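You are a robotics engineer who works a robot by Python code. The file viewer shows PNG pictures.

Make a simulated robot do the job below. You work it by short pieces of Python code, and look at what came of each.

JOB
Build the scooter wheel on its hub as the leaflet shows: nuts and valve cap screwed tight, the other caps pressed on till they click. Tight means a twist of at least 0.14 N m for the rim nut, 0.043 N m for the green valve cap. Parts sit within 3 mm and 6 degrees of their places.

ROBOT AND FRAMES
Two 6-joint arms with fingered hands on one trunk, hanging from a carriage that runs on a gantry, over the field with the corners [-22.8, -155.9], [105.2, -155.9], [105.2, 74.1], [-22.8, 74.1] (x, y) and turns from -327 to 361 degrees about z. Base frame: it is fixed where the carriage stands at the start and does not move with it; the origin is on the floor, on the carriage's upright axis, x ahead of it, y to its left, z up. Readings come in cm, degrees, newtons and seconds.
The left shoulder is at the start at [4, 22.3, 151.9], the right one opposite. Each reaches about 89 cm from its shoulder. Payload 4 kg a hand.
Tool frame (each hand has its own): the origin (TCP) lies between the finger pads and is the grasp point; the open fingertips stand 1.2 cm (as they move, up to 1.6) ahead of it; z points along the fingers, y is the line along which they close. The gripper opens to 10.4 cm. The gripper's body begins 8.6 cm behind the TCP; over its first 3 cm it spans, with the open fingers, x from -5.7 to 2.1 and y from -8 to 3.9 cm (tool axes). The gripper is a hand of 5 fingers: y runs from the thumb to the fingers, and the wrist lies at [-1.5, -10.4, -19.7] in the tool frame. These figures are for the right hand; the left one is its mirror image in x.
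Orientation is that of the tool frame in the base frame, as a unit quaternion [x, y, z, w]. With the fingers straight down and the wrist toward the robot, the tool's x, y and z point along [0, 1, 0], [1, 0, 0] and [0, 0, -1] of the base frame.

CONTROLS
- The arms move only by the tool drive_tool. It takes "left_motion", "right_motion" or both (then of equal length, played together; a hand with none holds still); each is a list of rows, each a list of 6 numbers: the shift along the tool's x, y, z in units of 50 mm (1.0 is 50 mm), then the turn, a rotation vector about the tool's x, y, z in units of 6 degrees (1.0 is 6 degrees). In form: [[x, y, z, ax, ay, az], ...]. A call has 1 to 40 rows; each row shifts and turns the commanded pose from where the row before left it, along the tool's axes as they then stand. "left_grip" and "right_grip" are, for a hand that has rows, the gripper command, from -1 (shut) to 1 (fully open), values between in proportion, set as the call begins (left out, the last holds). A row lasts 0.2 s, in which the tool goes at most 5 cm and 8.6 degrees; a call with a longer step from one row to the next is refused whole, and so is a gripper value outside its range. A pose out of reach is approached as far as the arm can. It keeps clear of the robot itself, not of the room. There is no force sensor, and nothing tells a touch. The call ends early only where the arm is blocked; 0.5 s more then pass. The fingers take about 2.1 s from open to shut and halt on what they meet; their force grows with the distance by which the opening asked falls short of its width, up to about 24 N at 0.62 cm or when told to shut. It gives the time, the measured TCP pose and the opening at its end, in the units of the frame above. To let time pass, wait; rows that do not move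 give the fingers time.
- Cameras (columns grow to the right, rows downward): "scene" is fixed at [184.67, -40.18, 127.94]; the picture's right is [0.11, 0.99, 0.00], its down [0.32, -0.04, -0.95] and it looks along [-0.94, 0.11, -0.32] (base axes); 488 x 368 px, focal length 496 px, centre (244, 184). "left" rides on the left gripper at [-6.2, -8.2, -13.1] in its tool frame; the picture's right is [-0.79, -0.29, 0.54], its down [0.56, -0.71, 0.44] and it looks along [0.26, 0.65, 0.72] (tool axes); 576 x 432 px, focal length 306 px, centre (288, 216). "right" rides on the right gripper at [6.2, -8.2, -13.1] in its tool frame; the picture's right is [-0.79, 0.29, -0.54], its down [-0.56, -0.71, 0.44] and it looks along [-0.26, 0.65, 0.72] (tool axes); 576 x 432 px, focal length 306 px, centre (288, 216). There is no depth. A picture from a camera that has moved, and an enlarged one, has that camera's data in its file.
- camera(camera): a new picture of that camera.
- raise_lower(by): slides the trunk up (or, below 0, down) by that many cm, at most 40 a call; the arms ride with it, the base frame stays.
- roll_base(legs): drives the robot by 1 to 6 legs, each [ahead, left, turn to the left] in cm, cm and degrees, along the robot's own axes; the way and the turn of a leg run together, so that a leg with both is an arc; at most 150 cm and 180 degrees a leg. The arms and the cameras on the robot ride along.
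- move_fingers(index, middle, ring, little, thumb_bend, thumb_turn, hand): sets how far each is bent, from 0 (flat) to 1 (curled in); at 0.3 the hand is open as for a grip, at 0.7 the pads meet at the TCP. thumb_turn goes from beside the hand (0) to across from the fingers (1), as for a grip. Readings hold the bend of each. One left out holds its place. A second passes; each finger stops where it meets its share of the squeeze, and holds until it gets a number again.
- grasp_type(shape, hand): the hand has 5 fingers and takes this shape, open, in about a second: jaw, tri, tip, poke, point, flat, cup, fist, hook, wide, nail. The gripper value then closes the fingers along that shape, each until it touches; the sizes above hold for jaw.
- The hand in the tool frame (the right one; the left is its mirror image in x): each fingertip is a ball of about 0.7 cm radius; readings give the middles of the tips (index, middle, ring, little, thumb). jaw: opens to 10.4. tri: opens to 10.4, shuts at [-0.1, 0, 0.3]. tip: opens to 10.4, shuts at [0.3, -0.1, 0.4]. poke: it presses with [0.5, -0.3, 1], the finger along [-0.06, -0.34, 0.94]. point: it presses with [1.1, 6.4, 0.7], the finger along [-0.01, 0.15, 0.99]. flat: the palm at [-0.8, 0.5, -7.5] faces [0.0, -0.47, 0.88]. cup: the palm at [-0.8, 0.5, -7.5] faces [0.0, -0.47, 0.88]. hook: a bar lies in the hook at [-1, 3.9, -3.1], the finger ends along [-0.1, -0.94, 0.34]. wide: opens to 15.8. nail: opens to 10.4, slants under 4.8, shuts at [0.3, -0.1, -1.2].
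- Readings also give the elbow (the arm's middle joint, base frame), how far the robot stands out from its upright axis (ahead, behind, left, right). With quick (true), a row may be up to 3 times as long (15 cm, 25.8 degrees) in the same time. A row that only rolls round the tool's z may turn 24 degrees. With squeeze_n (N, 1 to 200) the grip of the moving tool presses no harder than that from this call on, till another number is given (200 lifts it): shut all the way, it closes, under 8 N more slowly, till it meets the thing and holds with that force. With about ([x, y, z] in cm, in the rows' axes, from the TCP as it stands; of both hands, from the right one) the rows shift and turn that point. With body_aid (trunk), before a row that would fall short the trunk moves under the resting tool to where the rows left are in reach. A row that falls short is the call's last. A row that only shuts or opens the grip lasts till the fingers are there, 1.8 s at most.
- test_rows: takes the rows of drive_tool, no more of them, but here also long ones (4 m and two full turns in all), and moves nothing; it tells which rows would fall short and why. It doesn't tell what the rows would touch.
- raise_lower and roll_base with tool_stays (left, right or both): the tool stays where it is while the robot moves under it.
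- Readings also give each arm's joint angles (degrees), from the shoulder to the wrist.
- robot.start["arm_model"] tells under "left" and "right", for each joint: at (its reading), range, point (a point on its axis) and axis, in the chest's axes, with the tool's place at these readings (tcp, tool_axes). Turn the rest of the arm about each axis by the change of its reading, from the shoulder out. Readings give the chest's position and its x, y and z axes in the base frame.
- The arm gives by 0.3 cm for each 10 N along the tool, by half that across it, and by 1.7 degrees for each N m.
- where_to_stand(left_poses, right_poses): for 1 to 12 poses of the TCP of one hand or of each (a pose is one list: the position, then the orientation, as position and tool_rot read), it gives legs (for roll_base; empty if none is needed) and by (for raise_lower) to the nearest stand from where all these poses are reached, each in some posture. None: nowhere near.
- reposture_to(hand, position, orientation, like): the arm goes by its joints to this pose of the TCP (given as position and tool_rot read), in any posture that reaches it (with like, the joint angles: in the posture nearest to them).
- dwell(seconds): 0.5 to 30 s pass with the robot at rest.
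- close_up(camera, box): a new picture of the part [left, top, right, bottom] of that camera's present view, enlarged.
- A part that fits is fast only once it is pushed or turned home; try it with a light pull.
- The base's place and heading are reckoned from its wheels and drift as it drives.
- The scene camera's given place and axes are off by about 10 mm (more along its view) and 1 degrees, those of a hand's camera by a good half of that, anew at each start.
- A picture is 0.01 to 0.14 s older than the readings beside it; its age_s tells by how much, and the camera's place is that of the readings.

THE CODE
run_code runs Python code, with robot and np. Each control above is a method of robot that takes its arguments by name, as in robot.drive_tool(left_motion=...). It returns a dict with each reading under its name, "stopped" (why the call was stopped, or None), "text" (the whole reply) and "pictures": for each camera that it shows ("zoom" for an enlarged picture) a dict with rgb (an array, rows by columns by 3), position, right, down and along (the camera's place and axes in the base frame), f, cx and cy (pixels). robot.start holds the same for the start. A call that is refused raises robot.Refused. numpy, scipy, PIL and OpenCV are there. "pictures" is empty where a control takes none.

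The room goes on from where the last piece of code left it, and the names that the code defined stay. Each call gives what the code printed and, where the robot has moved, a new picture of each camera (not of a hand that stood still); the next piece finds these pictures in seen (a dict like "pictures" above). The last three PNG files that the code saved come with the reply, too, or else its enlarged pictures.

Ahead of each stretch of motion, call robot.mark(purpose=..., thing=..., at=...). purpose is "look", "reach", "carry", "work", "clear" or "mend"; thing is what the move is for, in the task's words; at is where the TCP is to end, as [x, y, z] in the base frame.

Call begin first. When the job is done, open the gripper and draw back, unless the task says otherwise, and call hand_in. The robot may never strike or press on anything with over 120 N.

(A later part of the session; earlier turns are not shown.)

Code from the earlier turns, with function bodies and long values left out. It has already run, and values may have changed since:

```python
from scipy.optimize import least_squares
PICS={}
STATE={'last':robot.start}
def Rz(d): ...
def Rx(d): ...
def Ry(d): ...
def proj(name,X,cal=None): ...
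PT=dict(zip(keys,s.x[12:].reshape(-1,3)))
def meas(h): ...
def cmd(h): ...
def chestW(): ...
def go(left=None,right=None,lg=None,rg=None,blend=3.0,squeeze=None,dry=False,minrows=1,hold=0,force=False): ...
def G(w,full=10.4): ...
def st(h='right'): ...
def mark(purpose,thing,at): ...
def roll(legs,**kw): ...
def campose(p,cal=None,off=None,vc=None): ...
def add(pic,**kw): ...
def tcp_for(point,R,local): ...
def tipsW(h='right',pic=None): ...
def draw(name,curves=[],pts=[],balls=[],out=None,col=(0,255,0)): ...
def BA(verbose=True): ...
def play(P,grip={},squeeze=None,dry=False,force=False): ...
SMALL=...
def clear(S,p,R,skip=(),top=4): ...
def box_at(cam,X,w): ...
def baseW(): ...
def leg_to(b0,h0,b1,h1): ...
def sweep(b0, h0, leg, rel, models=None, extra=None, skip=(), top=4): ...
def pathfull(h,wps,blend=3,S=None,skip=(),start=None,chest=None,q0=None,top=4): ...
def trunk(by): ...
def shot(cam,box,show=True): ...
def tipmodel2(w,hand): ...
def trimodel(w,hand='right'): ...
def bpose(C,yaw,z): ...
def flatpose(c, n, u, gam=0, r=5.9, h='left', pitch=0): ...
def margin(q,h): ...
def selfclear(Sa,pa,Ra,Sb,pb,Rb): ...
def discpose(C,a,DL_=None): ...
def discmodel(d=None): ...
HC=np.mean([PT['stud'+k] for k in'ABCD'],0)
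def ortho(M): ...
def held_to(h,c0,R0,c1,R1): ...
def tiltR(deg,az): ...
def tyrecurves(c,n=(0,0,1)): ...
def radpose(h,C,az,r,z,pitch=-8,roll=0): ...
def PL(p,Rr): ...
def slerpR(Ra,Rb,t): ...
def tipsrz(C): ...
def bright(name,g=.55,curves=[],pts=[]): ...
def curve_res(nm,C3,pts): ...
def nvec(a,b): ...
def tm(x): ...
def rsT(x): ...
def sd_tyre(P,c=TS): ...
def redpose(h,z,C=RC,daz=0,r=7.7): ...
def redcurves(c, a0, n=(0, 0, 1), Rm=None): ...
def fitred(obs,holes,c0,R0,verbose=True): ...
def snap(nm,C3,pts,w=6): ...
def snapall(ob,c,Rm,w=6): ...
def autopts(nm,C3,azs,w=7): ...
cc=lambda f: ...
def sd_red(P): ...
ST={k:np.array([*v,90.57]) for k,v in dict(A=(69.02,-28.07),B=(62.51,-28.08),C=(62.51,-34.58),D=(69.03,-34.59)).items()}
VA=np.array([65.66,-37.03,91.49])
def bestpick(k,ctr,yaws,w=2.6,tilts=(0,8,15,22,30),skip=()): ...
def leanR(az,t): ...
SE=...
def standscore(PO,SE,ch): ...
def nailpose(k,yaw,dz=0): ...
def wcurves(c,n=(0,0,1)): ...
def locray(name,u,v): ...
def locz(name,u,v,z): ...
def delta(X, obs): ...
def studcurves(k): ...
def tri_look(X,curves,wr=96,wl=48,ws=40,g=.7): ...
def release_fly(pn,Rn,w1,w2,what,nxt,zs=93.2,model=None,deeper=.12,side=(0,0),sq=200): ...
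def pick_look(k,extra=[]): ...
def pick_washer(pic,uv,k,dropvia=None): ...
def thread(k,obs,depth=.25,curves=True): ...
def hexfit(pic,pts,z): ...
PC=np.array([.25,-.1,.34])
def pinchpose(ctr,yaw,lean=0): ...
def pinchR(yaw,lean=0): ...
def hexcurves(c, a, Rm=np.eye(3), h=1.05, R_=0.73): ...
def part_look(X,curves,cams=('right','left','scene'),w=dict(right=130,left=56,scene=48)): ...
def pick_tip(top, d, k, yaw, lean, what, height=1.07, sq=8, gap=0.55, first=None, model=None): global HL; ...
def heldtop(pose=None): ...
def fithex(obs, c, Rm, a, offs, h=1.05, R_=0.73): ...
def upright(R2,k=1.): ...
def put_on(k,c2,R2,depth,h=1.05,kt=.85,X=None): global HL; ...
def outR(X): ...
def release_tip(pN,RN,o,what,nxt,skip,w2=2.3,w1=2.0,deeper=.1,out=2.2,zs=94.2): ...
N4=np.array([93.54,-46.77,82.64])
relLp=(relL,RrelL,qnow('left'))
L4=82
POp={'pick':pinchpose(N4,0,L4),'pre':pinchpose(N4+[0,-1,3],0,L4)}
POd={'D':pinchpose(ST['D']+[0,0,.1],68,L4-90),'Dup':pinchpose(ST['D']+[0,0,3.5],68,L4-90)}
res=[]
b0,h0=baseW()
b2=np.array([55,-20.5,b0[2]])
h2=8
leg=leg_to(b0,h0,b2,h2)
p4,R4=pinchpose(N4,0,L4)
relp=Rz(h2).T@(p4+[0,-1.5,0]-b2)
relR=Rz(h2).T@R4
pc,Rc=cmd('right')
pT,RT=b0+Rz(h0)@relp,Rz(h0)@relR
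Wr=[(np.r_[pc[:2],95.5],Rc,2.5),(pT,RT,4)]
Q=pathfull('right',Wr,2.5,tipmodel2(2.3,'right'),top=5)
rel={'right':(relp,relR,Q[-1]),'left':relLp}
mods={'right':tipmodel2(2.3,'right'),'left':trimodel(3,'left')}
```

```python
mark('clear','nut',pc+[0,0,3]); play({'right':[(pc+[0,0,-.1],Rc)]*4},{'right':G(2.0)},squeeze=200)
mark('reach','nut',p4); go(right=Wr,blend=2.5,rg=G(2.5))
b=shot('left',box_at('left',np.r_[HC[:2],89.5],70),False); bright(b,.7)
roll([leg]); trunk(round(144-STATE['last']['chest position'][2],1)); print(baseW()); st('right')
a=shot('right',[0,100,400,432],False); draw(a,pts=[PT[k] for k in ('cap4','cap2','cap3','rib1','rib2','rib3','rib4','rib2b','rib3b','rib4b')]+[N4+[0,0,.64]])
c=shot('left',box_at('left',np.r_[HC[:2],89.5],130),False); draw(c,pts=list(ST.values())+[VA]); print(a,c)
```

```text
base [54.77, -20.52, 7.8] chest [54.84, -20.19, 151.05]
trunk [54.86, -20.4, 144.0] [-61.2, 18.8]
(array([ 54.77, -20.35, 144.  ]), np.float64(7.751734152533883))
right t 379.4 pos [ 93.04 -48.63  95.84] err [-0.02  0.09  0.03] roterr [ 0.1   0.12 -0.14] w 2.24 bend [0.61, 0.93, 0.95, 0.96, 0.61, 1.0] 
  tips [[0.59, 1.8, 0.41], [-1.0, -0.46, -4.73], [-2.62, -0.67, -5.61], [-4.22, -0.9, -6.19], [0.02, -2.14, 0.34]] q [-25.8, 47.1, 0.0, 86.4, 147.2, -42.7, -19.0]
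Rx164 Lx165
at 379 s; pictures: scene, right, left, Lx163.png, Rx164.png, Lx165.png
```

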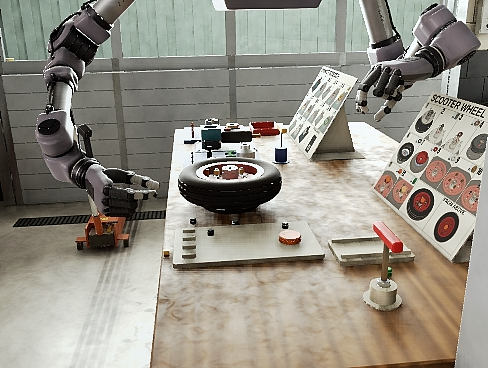

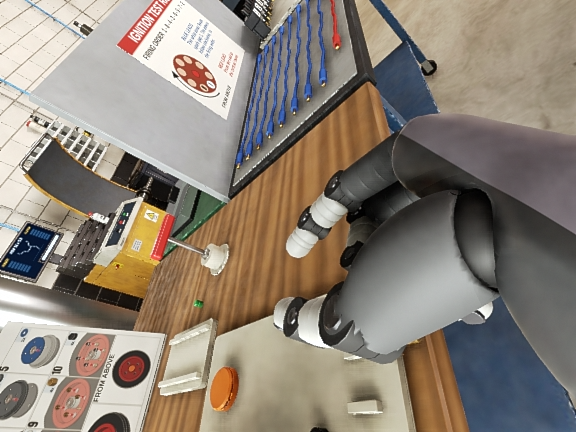

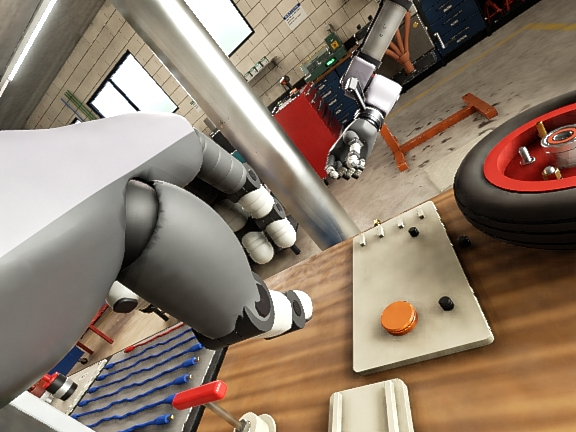

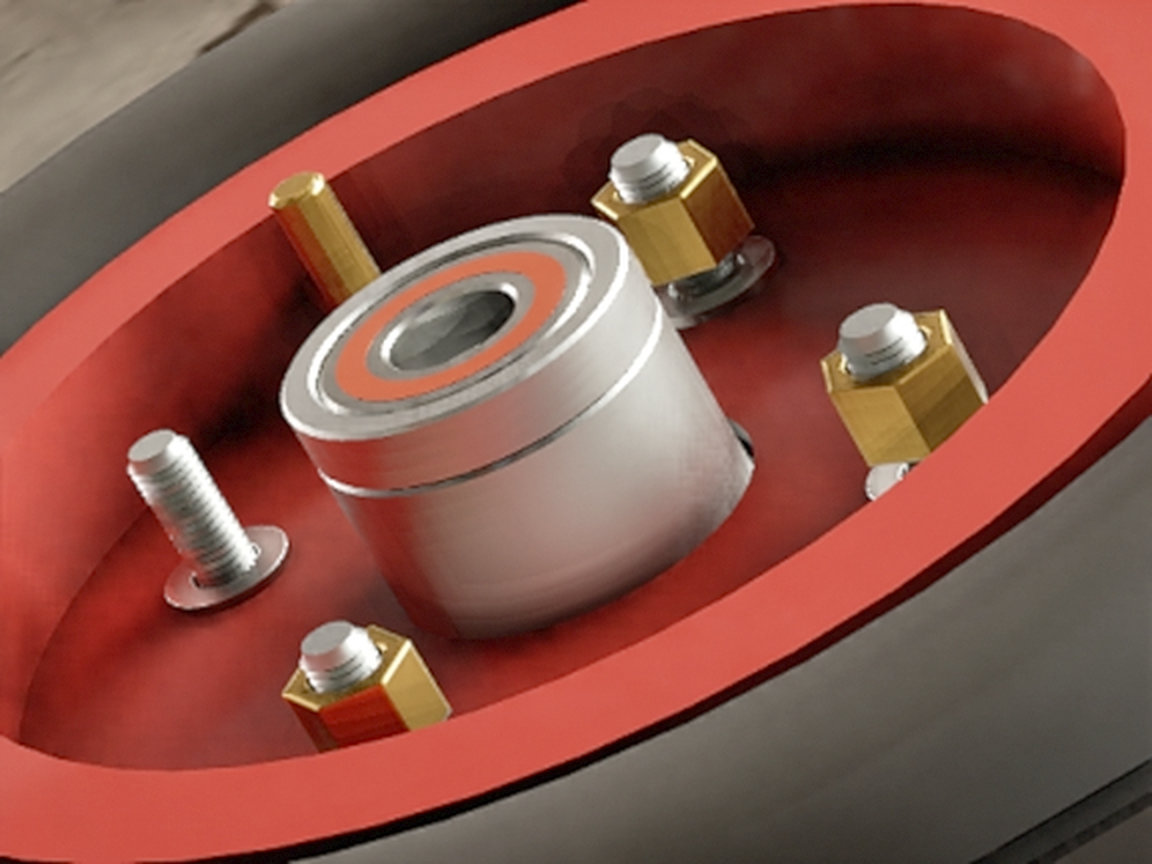

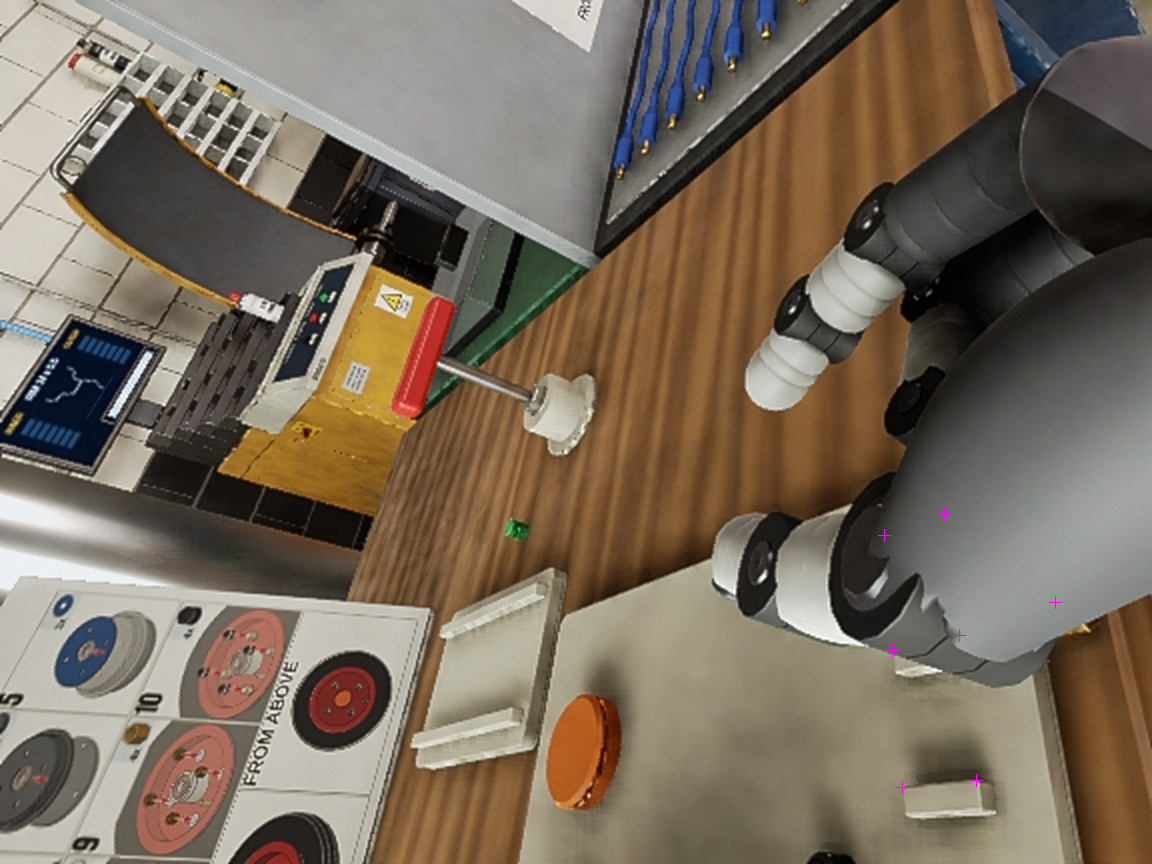

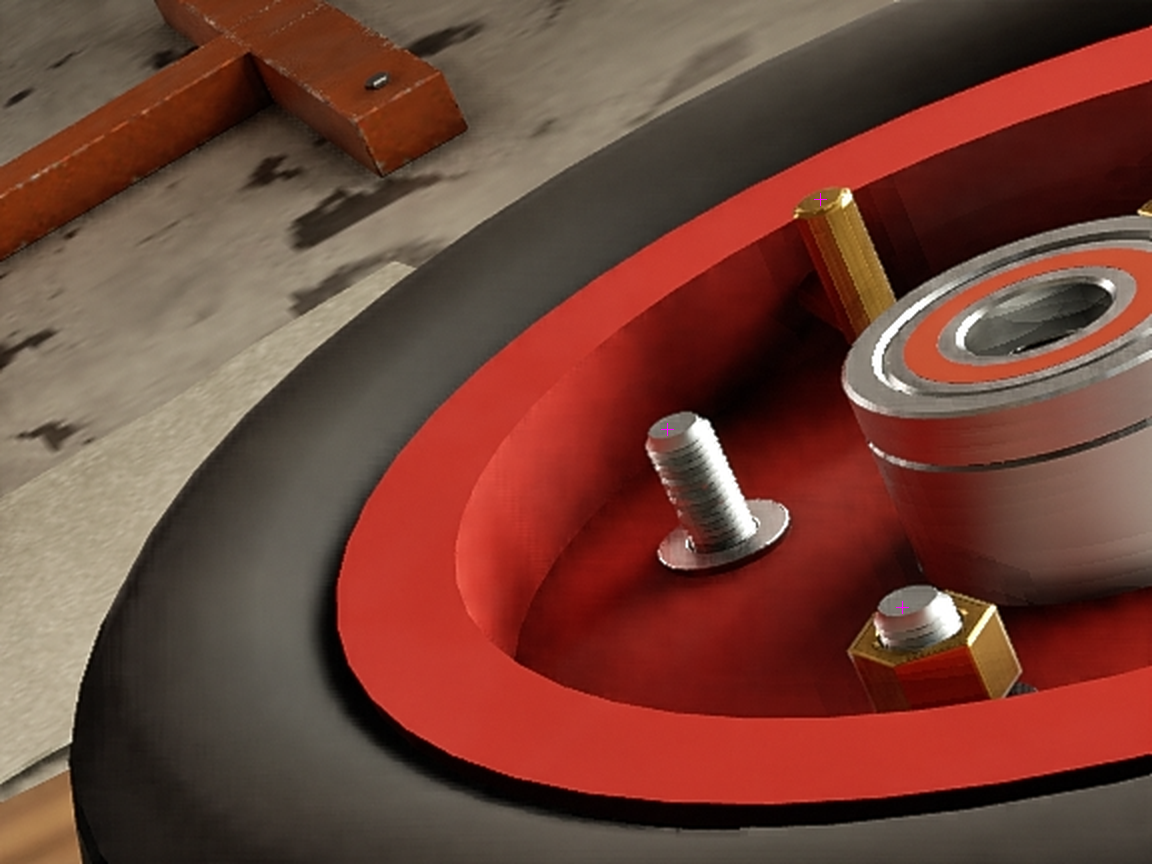

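```python
add('Lx165',studD=(672,425),studA=(907,602)); add('Rx164',oranget=(574,750),green=(508,528))
WR2=shot('right',[135,215,245,300],False); WL2=shot('left',[160,350,290,432],False); print(WR2,WL2)
BA()
p4,R4=pinchpose(N4+[0,-.03,1.0],0,L4)
Wr=[(p4+[0,-.3,3],R4,2.5),(p4,R4,1.2)]
pathfull('right',Wr,2,tipmodel2(2.5,'right'),top=5)
go(right=Wr,blend=2,hold=1); st('right')
R4n=Rx(-90)   # nut axis along +y
N=part_look(N4+[0,0,.5],hexcurves(N4+[0,.525,0],0,R4n)); print((tipsW('right',N[0])[[0,4]]-N4).round(2))
```

```text
Rx166 Lx167
  tip b2 [-0.05, -2.72, 0.27] [ 0.12 -0.1 ]
rms 0.5514733650134406
scene [-0.02  0.35 -0.66 -0.21 -0.46  0.92] +- [0.28 0.1  0.18 0.05 0.1  0.06]
right [-0.71  0.19  0.29 -0.02 -0.02  0.05] +- [0.03 0.03 0.03 0.05 0.05 0.06]
left [ 0.09  0.51 -0.25  0.28  0.49  0.2 ] +- [0.05 0.05 0.05 0.07 0.07 0.07]
stand 15 [ 0.12  0.09  0.   -0.09] +- [0.14 0.14 0.02 0.16]
stand 16 [0.16 0.15 0.   0.01] +- [0.13 0.19 0.02 0.23]
('right', 276.7) [-0.06 -0.06  0.07 -0.03 -0.04 -0.04]
('right', 279.6) [ 0.06  0.05 -0.04  0.02  0.   -0.  ]
('left', 379.4) [-0.   -0.01  0.01 -0.01  0.01 -0.01]
('right', 379.4) [ 0.    0.01  0.01  0.01  0.01 -0.01]
right rows 8 ikerr 0 qmin [-26.  29.  46. 133. -63. -32.] qmax [ -4.  47.  86. 147. -43. -19.] [(0.54, 'thumb', 'nut4'), (0.56, 'index', 'nut4'), (0.84, 'thumb', 'tray'), (2.65, 'curl', 'nut4'), (4.89, 'curl', 'table')]
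right t 381.3 pos [ 93.71 -46.96  83.64] err [0.16 0.21 0.22] roterr [ 0.19 -0.09  0.06] w 2.24 bend [0.61, 0.93, 0.95, 0.96, 0.61, 1.0] 
  tips [[0.59, 1.8, 0.41], [-1.0, -0.46, -4.73], [-2.62, -0.67, -5.61], [-4.22, -0.9, -6.19], [0.02, -2.14, 0.34]] q [-3.9, 29.4, 0.0, 46.4, 133.0, -63.3, -31.4]
['Rx168', 'Lx169', 'Sx170'] [[574.0, 427.0], [527.0, 456.0], [497.0, 385.0]]
[[ 2.06  0.02  1.05]
 [-1.89  0.29  1.48]]
at 381 s; pictures: scene, right, Rx168.png, Lx169.png, Sx170.png
```

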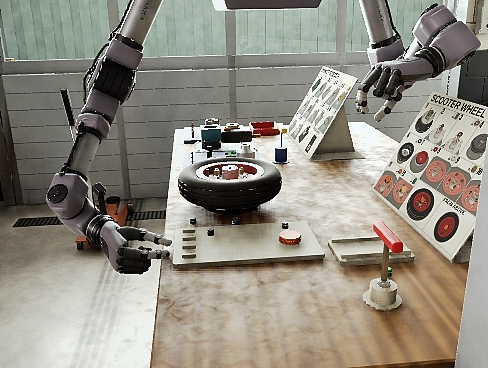

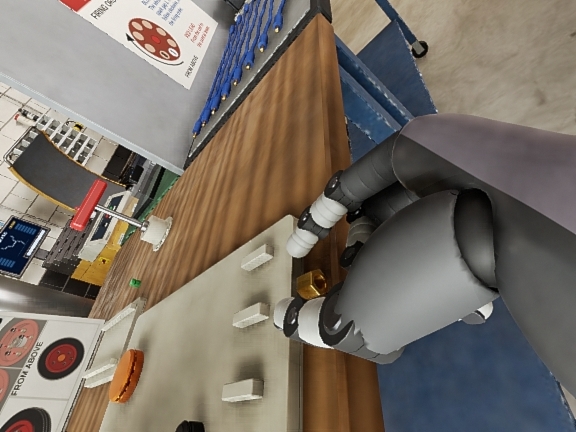

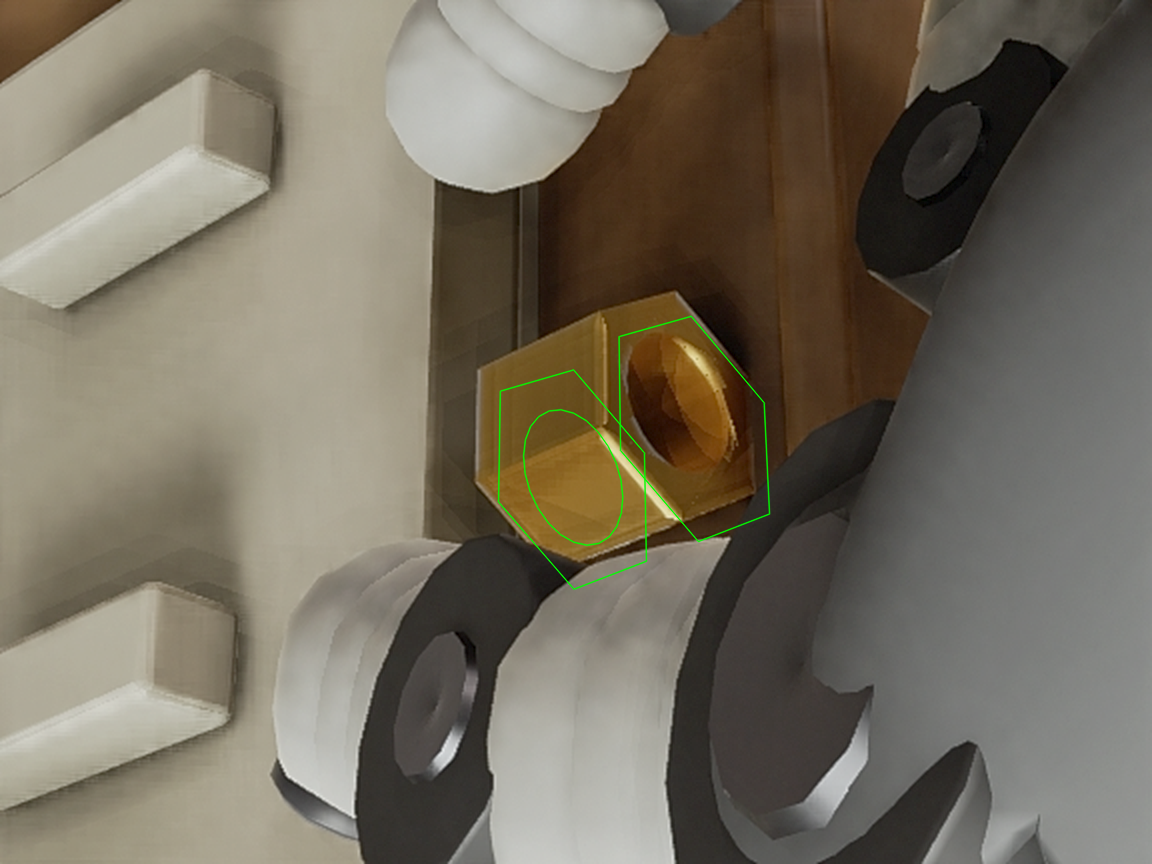

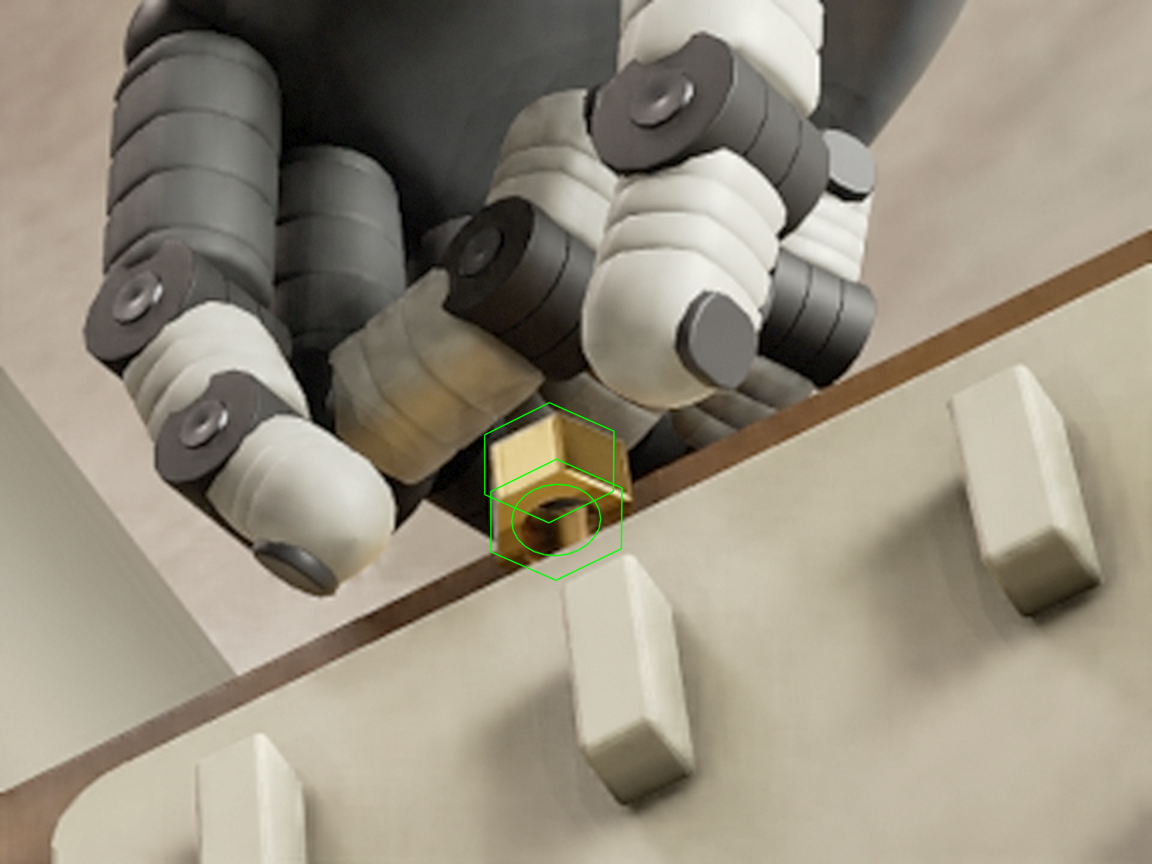

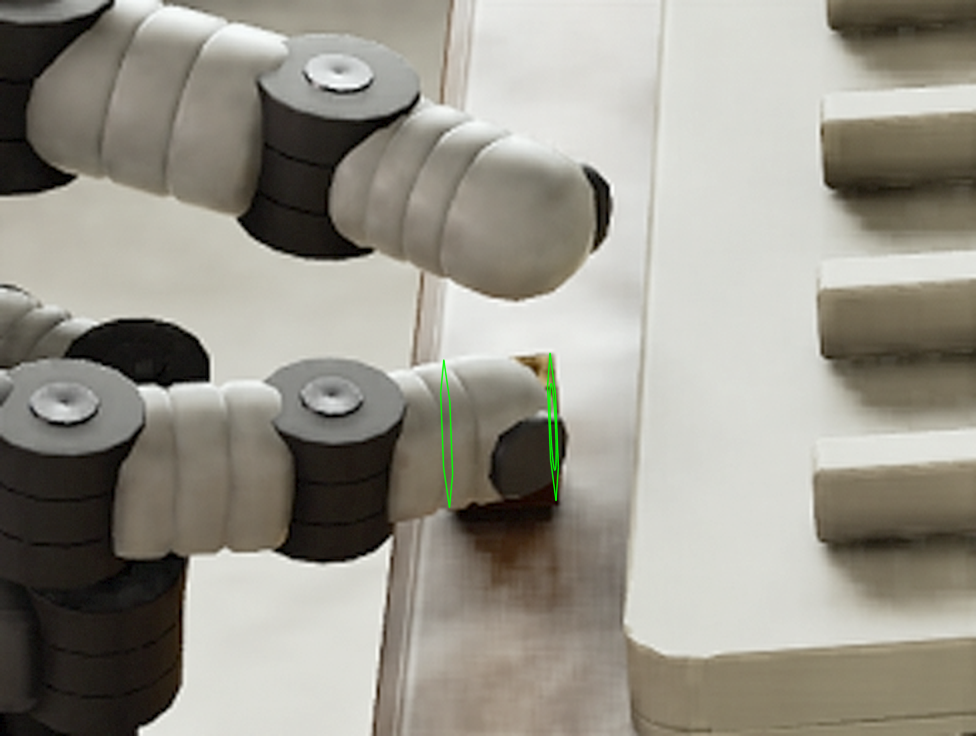

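```python
def relpt(X,obs):
    # obs: (pic,u,v,offset of the target in that picture)
    s=least_squares(lambda d:np.concatenate([(proj(n,X+d)+o_-[u,v])*np.linalg.norm(X-campose(PICS[n])[0])/(PICS[n]['f']*PICS[n]['scale']) for n,u,v,o_ in obs]),np.zeros(3)); print(s.x.round(2),s.fun.round(2)); return s.x
oL,oS,oR=np.array([7,10]),np.array([5,0]),np.array([-18,-22])
I=relpt(N4,[('Lx169',322,515,oL),('Sx170',490,432,oS),('Rx168',492,85,oR)]); T=relpt(N4,[('Lx169',665,325,oL),('Sx170',515,217,oS),('Rx168',388,660,oR)])
print((I+T)/2, (meas('right')[0]+meas('right')[1]@PC-N4).round(2),(cmd('right')[0]+cmd('right')[1]@PC-N4).round(2))
```

```text
[2.06 0.   1.05] [ 0.03  0.03 -0.   -0.04  0.01 -0.03]
[-1.86  0.2   1.48] [-0.13 -0.02  0.07 -0.03  0.09  0.09]
[0.1  0.1  1.26] [0.16 0.18 1.22] [ 0.   -0.03  1.  ]
at 381 s; pictures: none, as the robot has not moved
```

```python
pc,Rc=cmd('right'); ctr=pc+Rc@PC; D=Ry(-2.5)
f=lambda d:(ctr+np.array(d)+D@(pc-ctr),D@Rc)
go(right=[(*f([-.03,-.13,-.75]),.4),(*f([-.03,-.13,-1.22]),.2)],blend=.1,rg=G(2.0)); st('right')
a=shot('left',box_at('left',N4+[0,0,.3],44),False); bright(a,.8)
play({'right':[cmd('right')]*6},{'right':-1},squeeze=8); st('right')
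b=shot('left',box_at('left',N4+[0,0,.3],44),False); bright(b,.8,hexcurves(N4+[0,.525,0],0,R4n)[:1])
c=shot('right',box_at('right',N4,110),False); bright(c,.7,hexcurves(N4+[0,.525,0],0,R4n))
```

```text
right t 382.7 pos [ 93.78 -47.21  82.45] err [0.26 0.09 0.25] roterr [ 0.04 -0.14 -0.22] w 1.97 bend [0.63, 0.93, 0.95, 0.96, 0.63, 1.0] 
  tips [[0.68, 1.66, 0.44], [-1.0, -0.46, -4.73], [-2.62, -0.67, -5.61], [-4.22, -0.9, -6.19], [-0.04, -1.84, 0.35]] q [3.9, 27.9, 0.0, 30.4, 133.3, -71.0, -40.2]
right t 384.4 pos [ 93.67 -47.37  82.26] err [ 0.15 -0.07  0.06] roterr [ 0.12  0.03 -0.06] w 1.05 bend [0.68, 0.99, 1.0, 1.0, 0.67, 1.0] 
  tips [[0.63, 0.94, 0.36], [-1.01, -0.4, -5.59], [-2.68, -0.6, -6.36], [-4.2, -0.88, -6.83], [0.16, -1.32, 0.3]] q [4.2, 27.9, 0.0, 29.9, 133.2, -71.3, -40.2]
at 384 s; pictures: scene, right, Lx171.png, Lx172.png, Rx173.png
```

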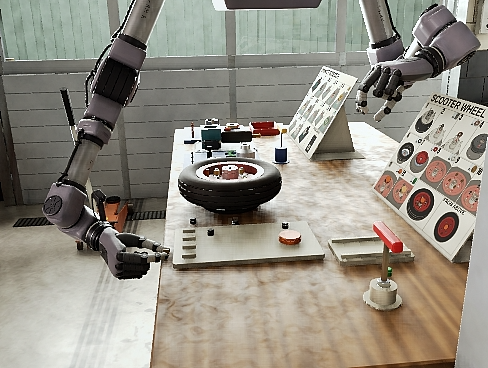

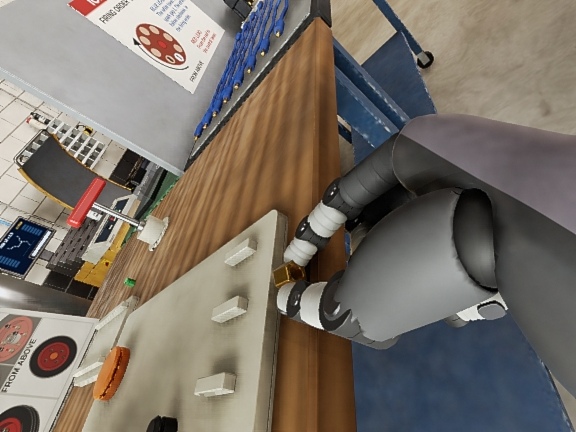

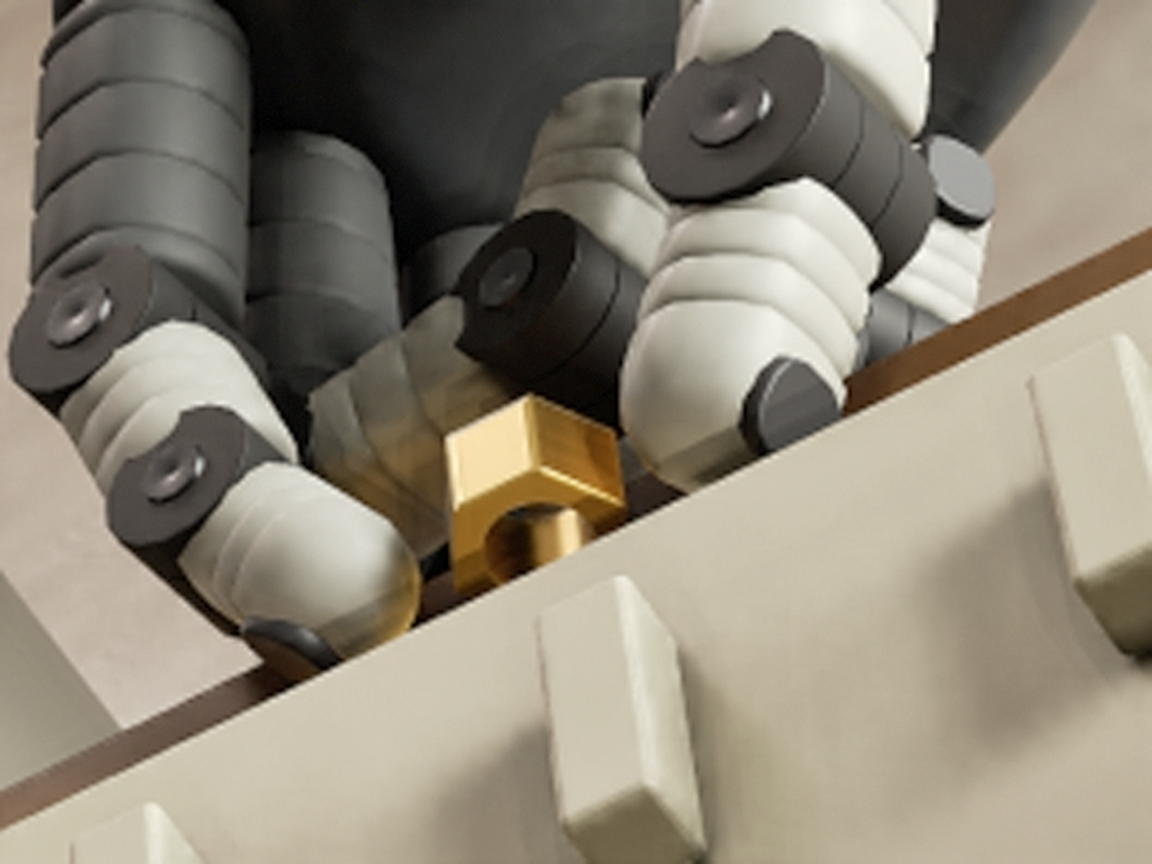

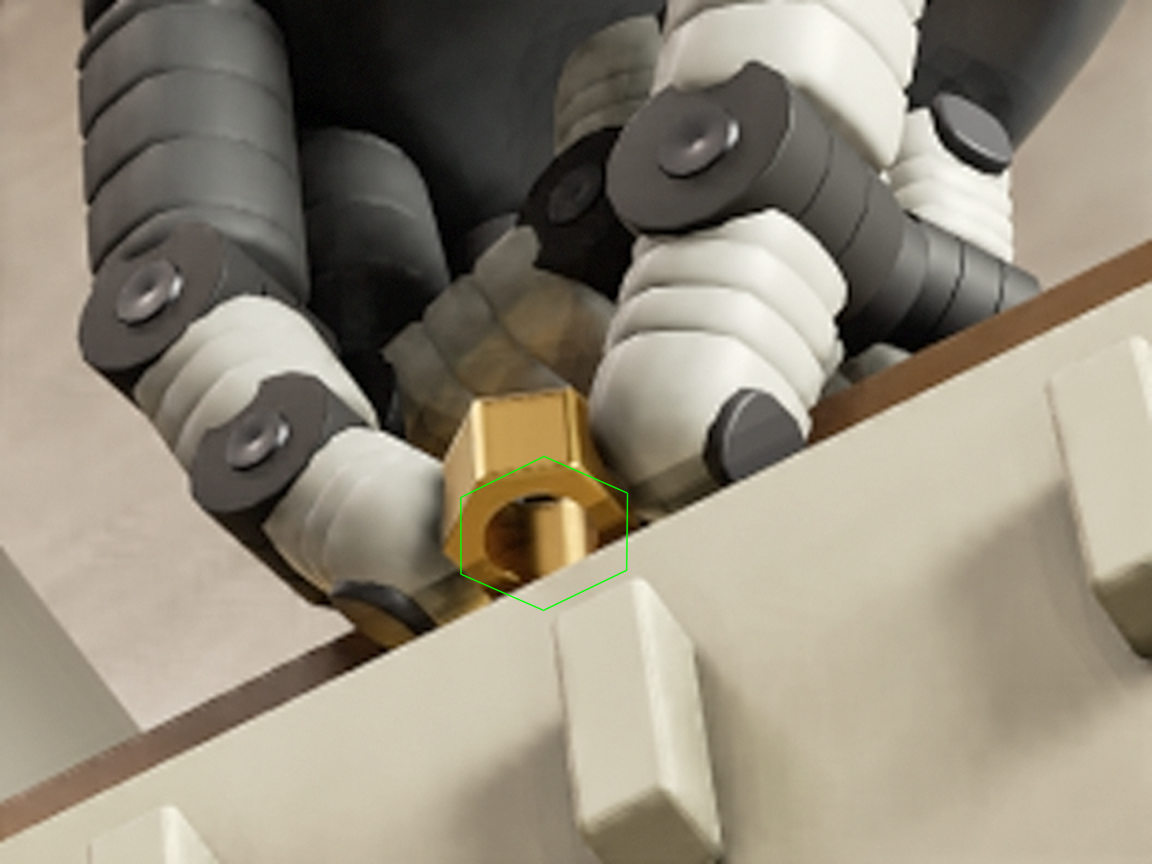

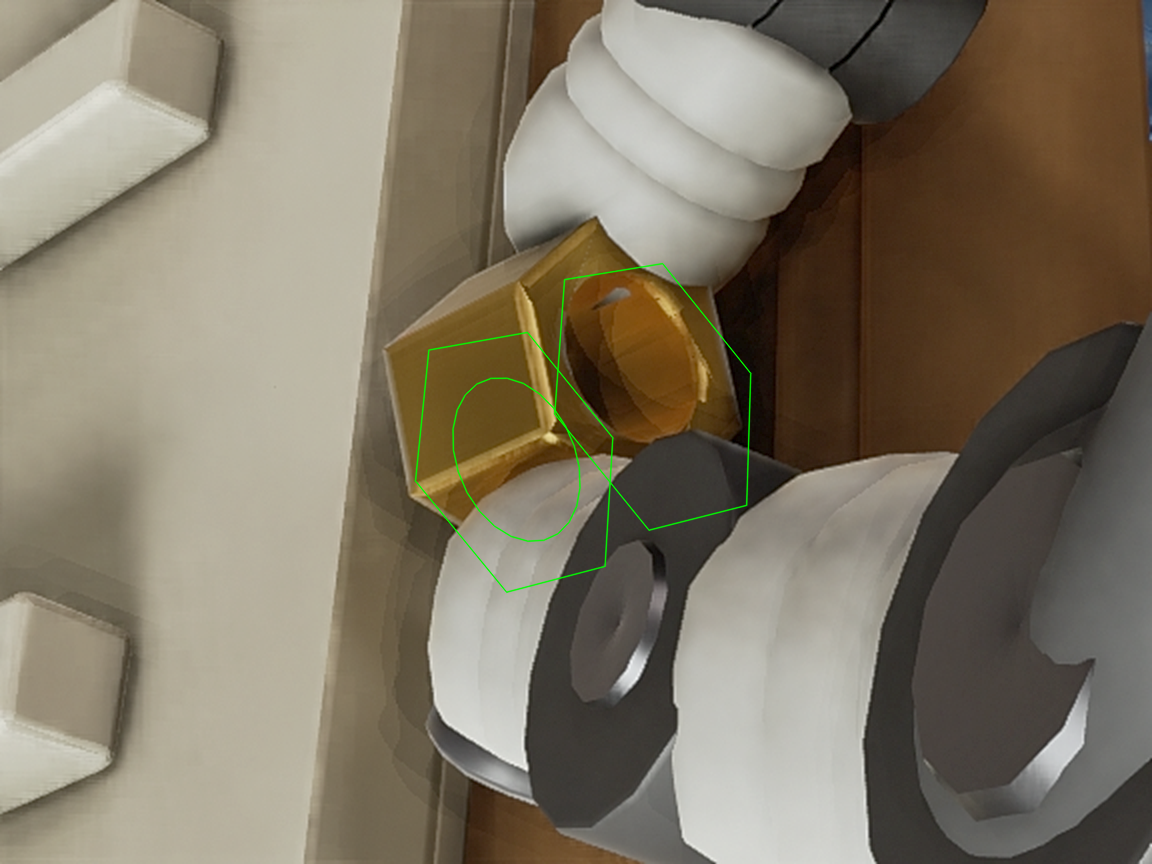

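```python
pD,RD_=pinchpose(ST['D']+[0,0,1.3],68,-8); mark('carry','nut',pD)
pc,Rc=cmd('right')
go(right=[(pc+[0,.1,.6],Rc,.5),(pc+[0,.6,1.4],Rc,.6)],blend=.2,hold=1); st('right')
X=N4+[0,.6,1.4]
N=part_look(X,[],w=dict(right=110,left=44,scene=36)); bright(N[0],.7,hexcurves(X+[0,.525,0],22,R4n))
```

```text
right t 386.2 pos [ 93.49 -46.49  83.74] err [-0.03  0.21  0.14] roterr [ 0.1   0.02 -0.29] w 1.03 bend [0.66, 0.98, 1.0, 1.0, 0.67, 1.0] 
  tips [[0.74, 1.22, 0.34], [-0.98, -0.25, -5.48], [-2.68, -0.49, -6.33], [-4.18, -0.74, -6.85], [0.13, -1.19, 0.29]] q [-4.0, 29.0, 0.0, 45.9, 134.7, -63.9, -34.6]
['Rx174', 'Lx175', 'Sx176'] [[557.0, 436.0], [531.0, 466.0], [491.0, 371.0]]
at 386 s; pictures: scene, right, Lx175.png, Sx176.png, Rx174.png
```

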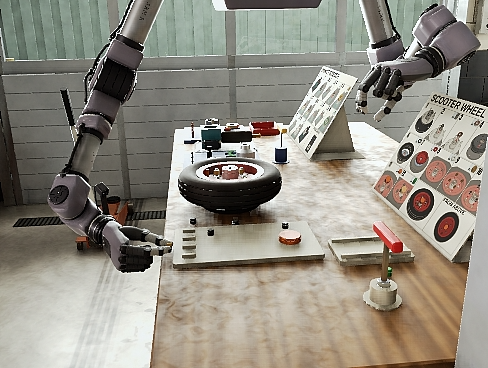

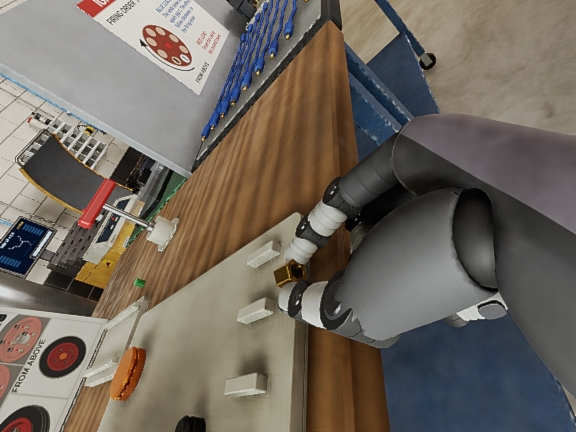

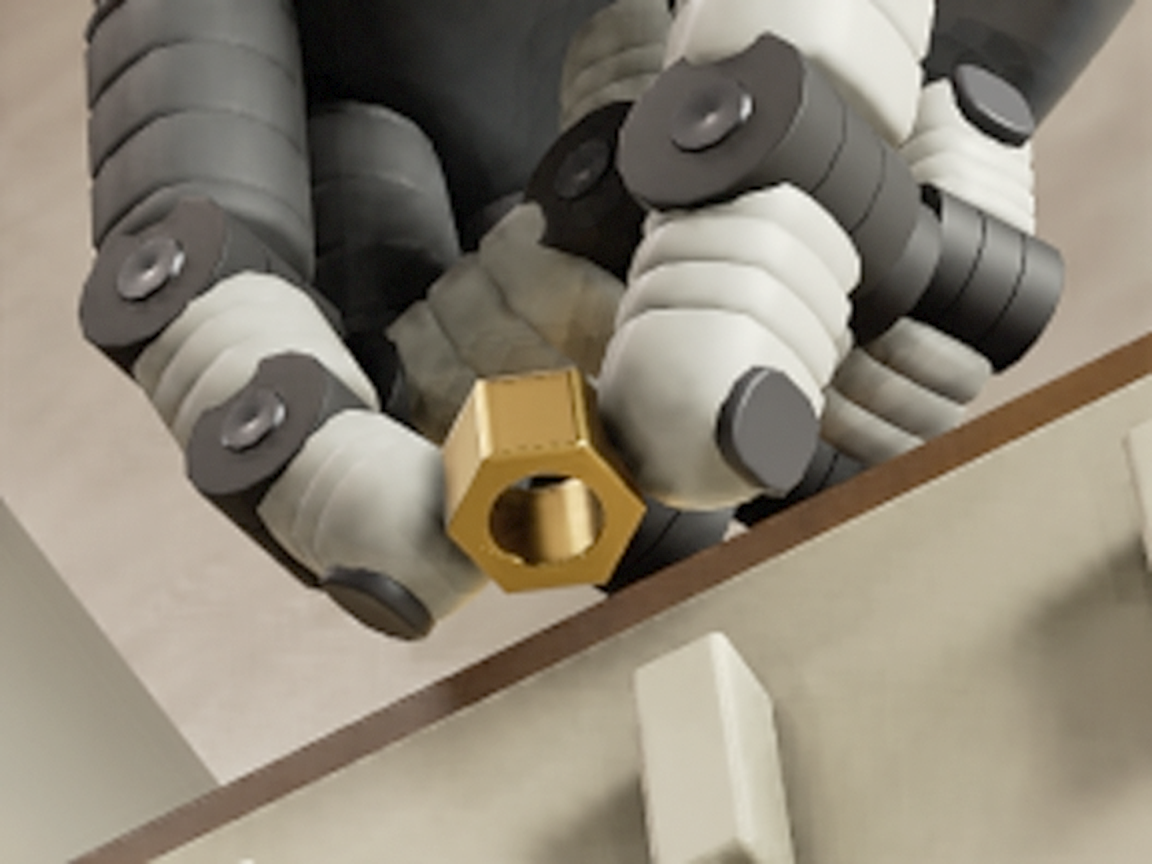

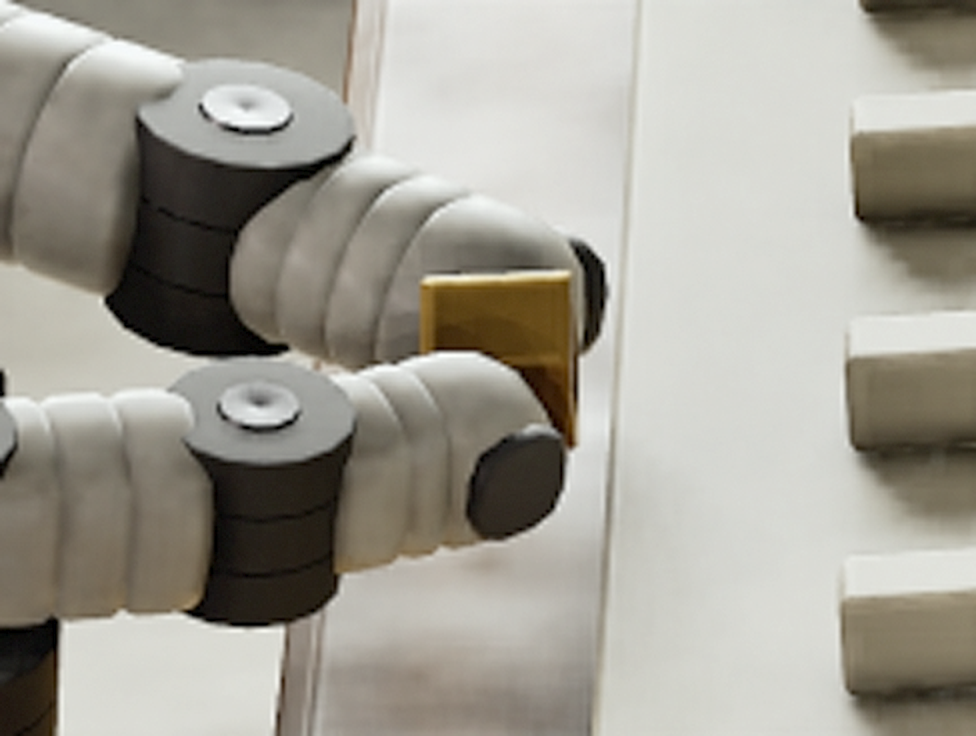

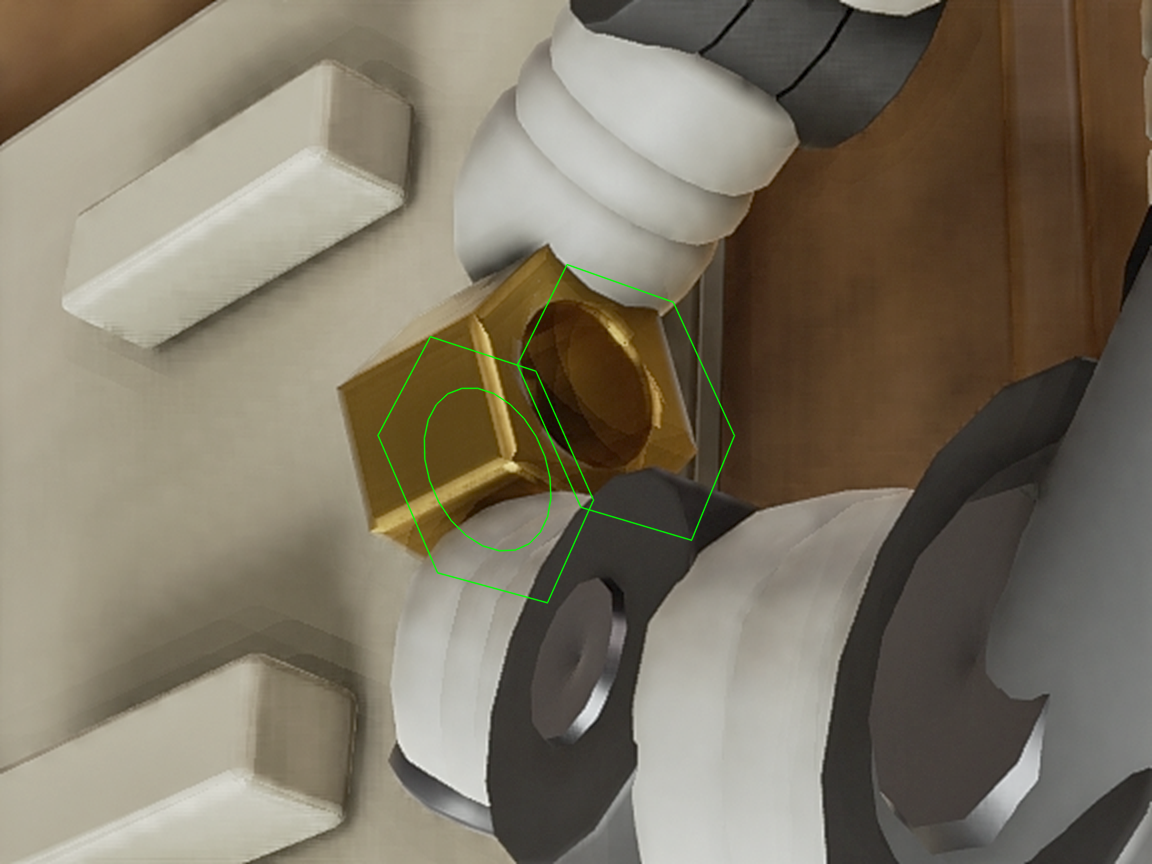

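```python
import inspect
print(cmd('right'),meas('right'),N4, relLp)
```

```text
(array([ 93.53, -46.71,  83.6 ]), array([[ 0.22,  0.97,  0.08],
       [ 0.12, -0.1 ,  0.99],
       [ 0.97, -0.2 , -0.14]])) (array([ 93.49, -46.49,  83.74]), array([[ 0.22,  0.97,  0.08],
       [ 0.11, -0.11,  0.99],
       [ 0.97, -0.21, -0.13]])) [ 93.54 -46.77  82.64] (array([ 35.,  12., -35.]), array([[ 1.  ,  0.08,  0.04],
       [ 0.09, -0.88, -0.47],
       [ 0.  ,  0.47, -0.88]]), array([ -5.6,  20.5, 130.6,  82.3, -87.1, -52.2]))
at 386 s; pictures: none, as the robot has not moved
```

```python
SMALL.pop('nut4',None)
pc,Rc=cmd('right'); ctr=N4+np.array([0,.6,1.4]); top=ctr-[0,.525,0]
HL=(Rc.T@(top-pc),Rc.T@Rx(90)); print(HL)
Rr=pinchR(68,-8); c2,R2=heldtop((np.zeros(3),Rr)); print('tilt at D',np.degrees(R2[:2,2]))
pB=tcp_for(ST['D']+[0,0,.55+1.07],Rr,HL[0]); print(pB)
c,C=chestW(); print(c)
S=tipmodel2(1.2,'right'); S['part']=np.array([np.r_[HL[0]-HL[1][:,2]*.52,.75]])
for dz in (6,8):
    ch=(c+[0,0,dz],C); p1=pc+[0,0,dz]
    Wr=[(p1+[-1,1,5],slerpR(Rc,Rr,.1),3),(np.r_[pB[:2]+[6,-3],96],slerpR(Rc,Rr,.8),4),(np.r_[pB[:2],94.5],Rr,3),(pB,Rr,1.2)]
    Q=pathfull('right',Wr,[3,3,1.2,1],S,skip=('tray',),start=(p1,Rc),chest=ch)
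    print(Q[-1].round(),[round(margin(q,'right')) for q in Q[::3]])
print(STATE['last']['trunk travel left (down, up)'])
```

```text
(array([ 0.43, -0.08, -0.05]), array([[ 0.22,  0.97, -0.12],
       [ 0.97, -0.2 ,  0.1 ],
       [ 0.08, -0.14, -0.99]]))
tilt at D [-0. -0.]
[ 69.4  -34.78  92.2 ]
[ 55.01 -20.26 144.  ]
right rows 19 ikerr 0 qmin [-58.  -7.  49.  38. -63. -77.] qmax [ -5.  38. 130. 135. -33. -31.] [(0.2, 'part', 'studs'), (0.75, 'index', 'studs'), (0.77, 'thumb', 'studs'), (2.6, 'thumb', 'red')]
[-57.  -6. 126.  39. -43. -77.] [27, 31, 37, 31, 26, 23, 18, 14, 10, 8]
right rows 19 ikerr 0 qmin [-56.  -6.  49.  39. -63. -79.] qmax [ -5.  37. 126. 135. -34. -31.] [(0.2, 'part', 'studs'), (0.75, 'index', 'studs'), (0.77, 'thumb', 'studs'), (2.6, 'thumb', 'red')]
[-55.  -6. 122.  41. -40. -79.] [27, 31, 37, 32, 28, 25, 20, 16, 12, 10]
[-61.2, 18.8]
at 386 s; pictures: none, as the robot has not moved
```

```python
a=shot('scene',[0,0,488,368]); b=shot('left',[0,0,576,432])
import glob,os
print([ (k,p['cam'],p['stand']) for k,p in PICS.items()][:40])
```

```text
[('s1', 'scene', 0), ('s2', 'scene', 0), ('s3', 'scene', 0), ('s4', 'scene', 0), ('r1', 'right', 0), ('r2', 'right', 0), ('r3', 'right', 0), ('r4', 'right', 0), ('r5', 'right', 0), ('s5', 'scene', 0), ('s6', 'scene', 0), ('r6', 'right', 0), ('s7', 'scene', 0), ('l0', 'left', 0), ('sc0', 'scene', 0), ('R1', 'right', 1), ('L1', 'left', 1), ('a1', 'right', 1), ('a2', 'right', 1), ('a3', 'right', 1), ('h1', 'right', 1), ('b1', 'right', 1), ('b2', 'scene', 1), ('b3', 'scene', 1), ('c1', 'right', 1), ('c2', 'scene', 1), ('d1', 'right', 1), ('d2', 'scene', 1), ('d3', 'right', 1), ('d4', 'right', 1), ('d2o', 'scene', 1), ('e1', 'right', 1), ('e2', 'right', 1), ('f1', 'right', 1), ('f2', 'scene', 1), ('f3',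 'right', 1), ('f4', 'right', 1), ('f5', 'right', 1), ('g1', 'right', 1), ('g2', 'scene', 1)]
at 386 s; pictures: Sx177.png, Lx178.png
```

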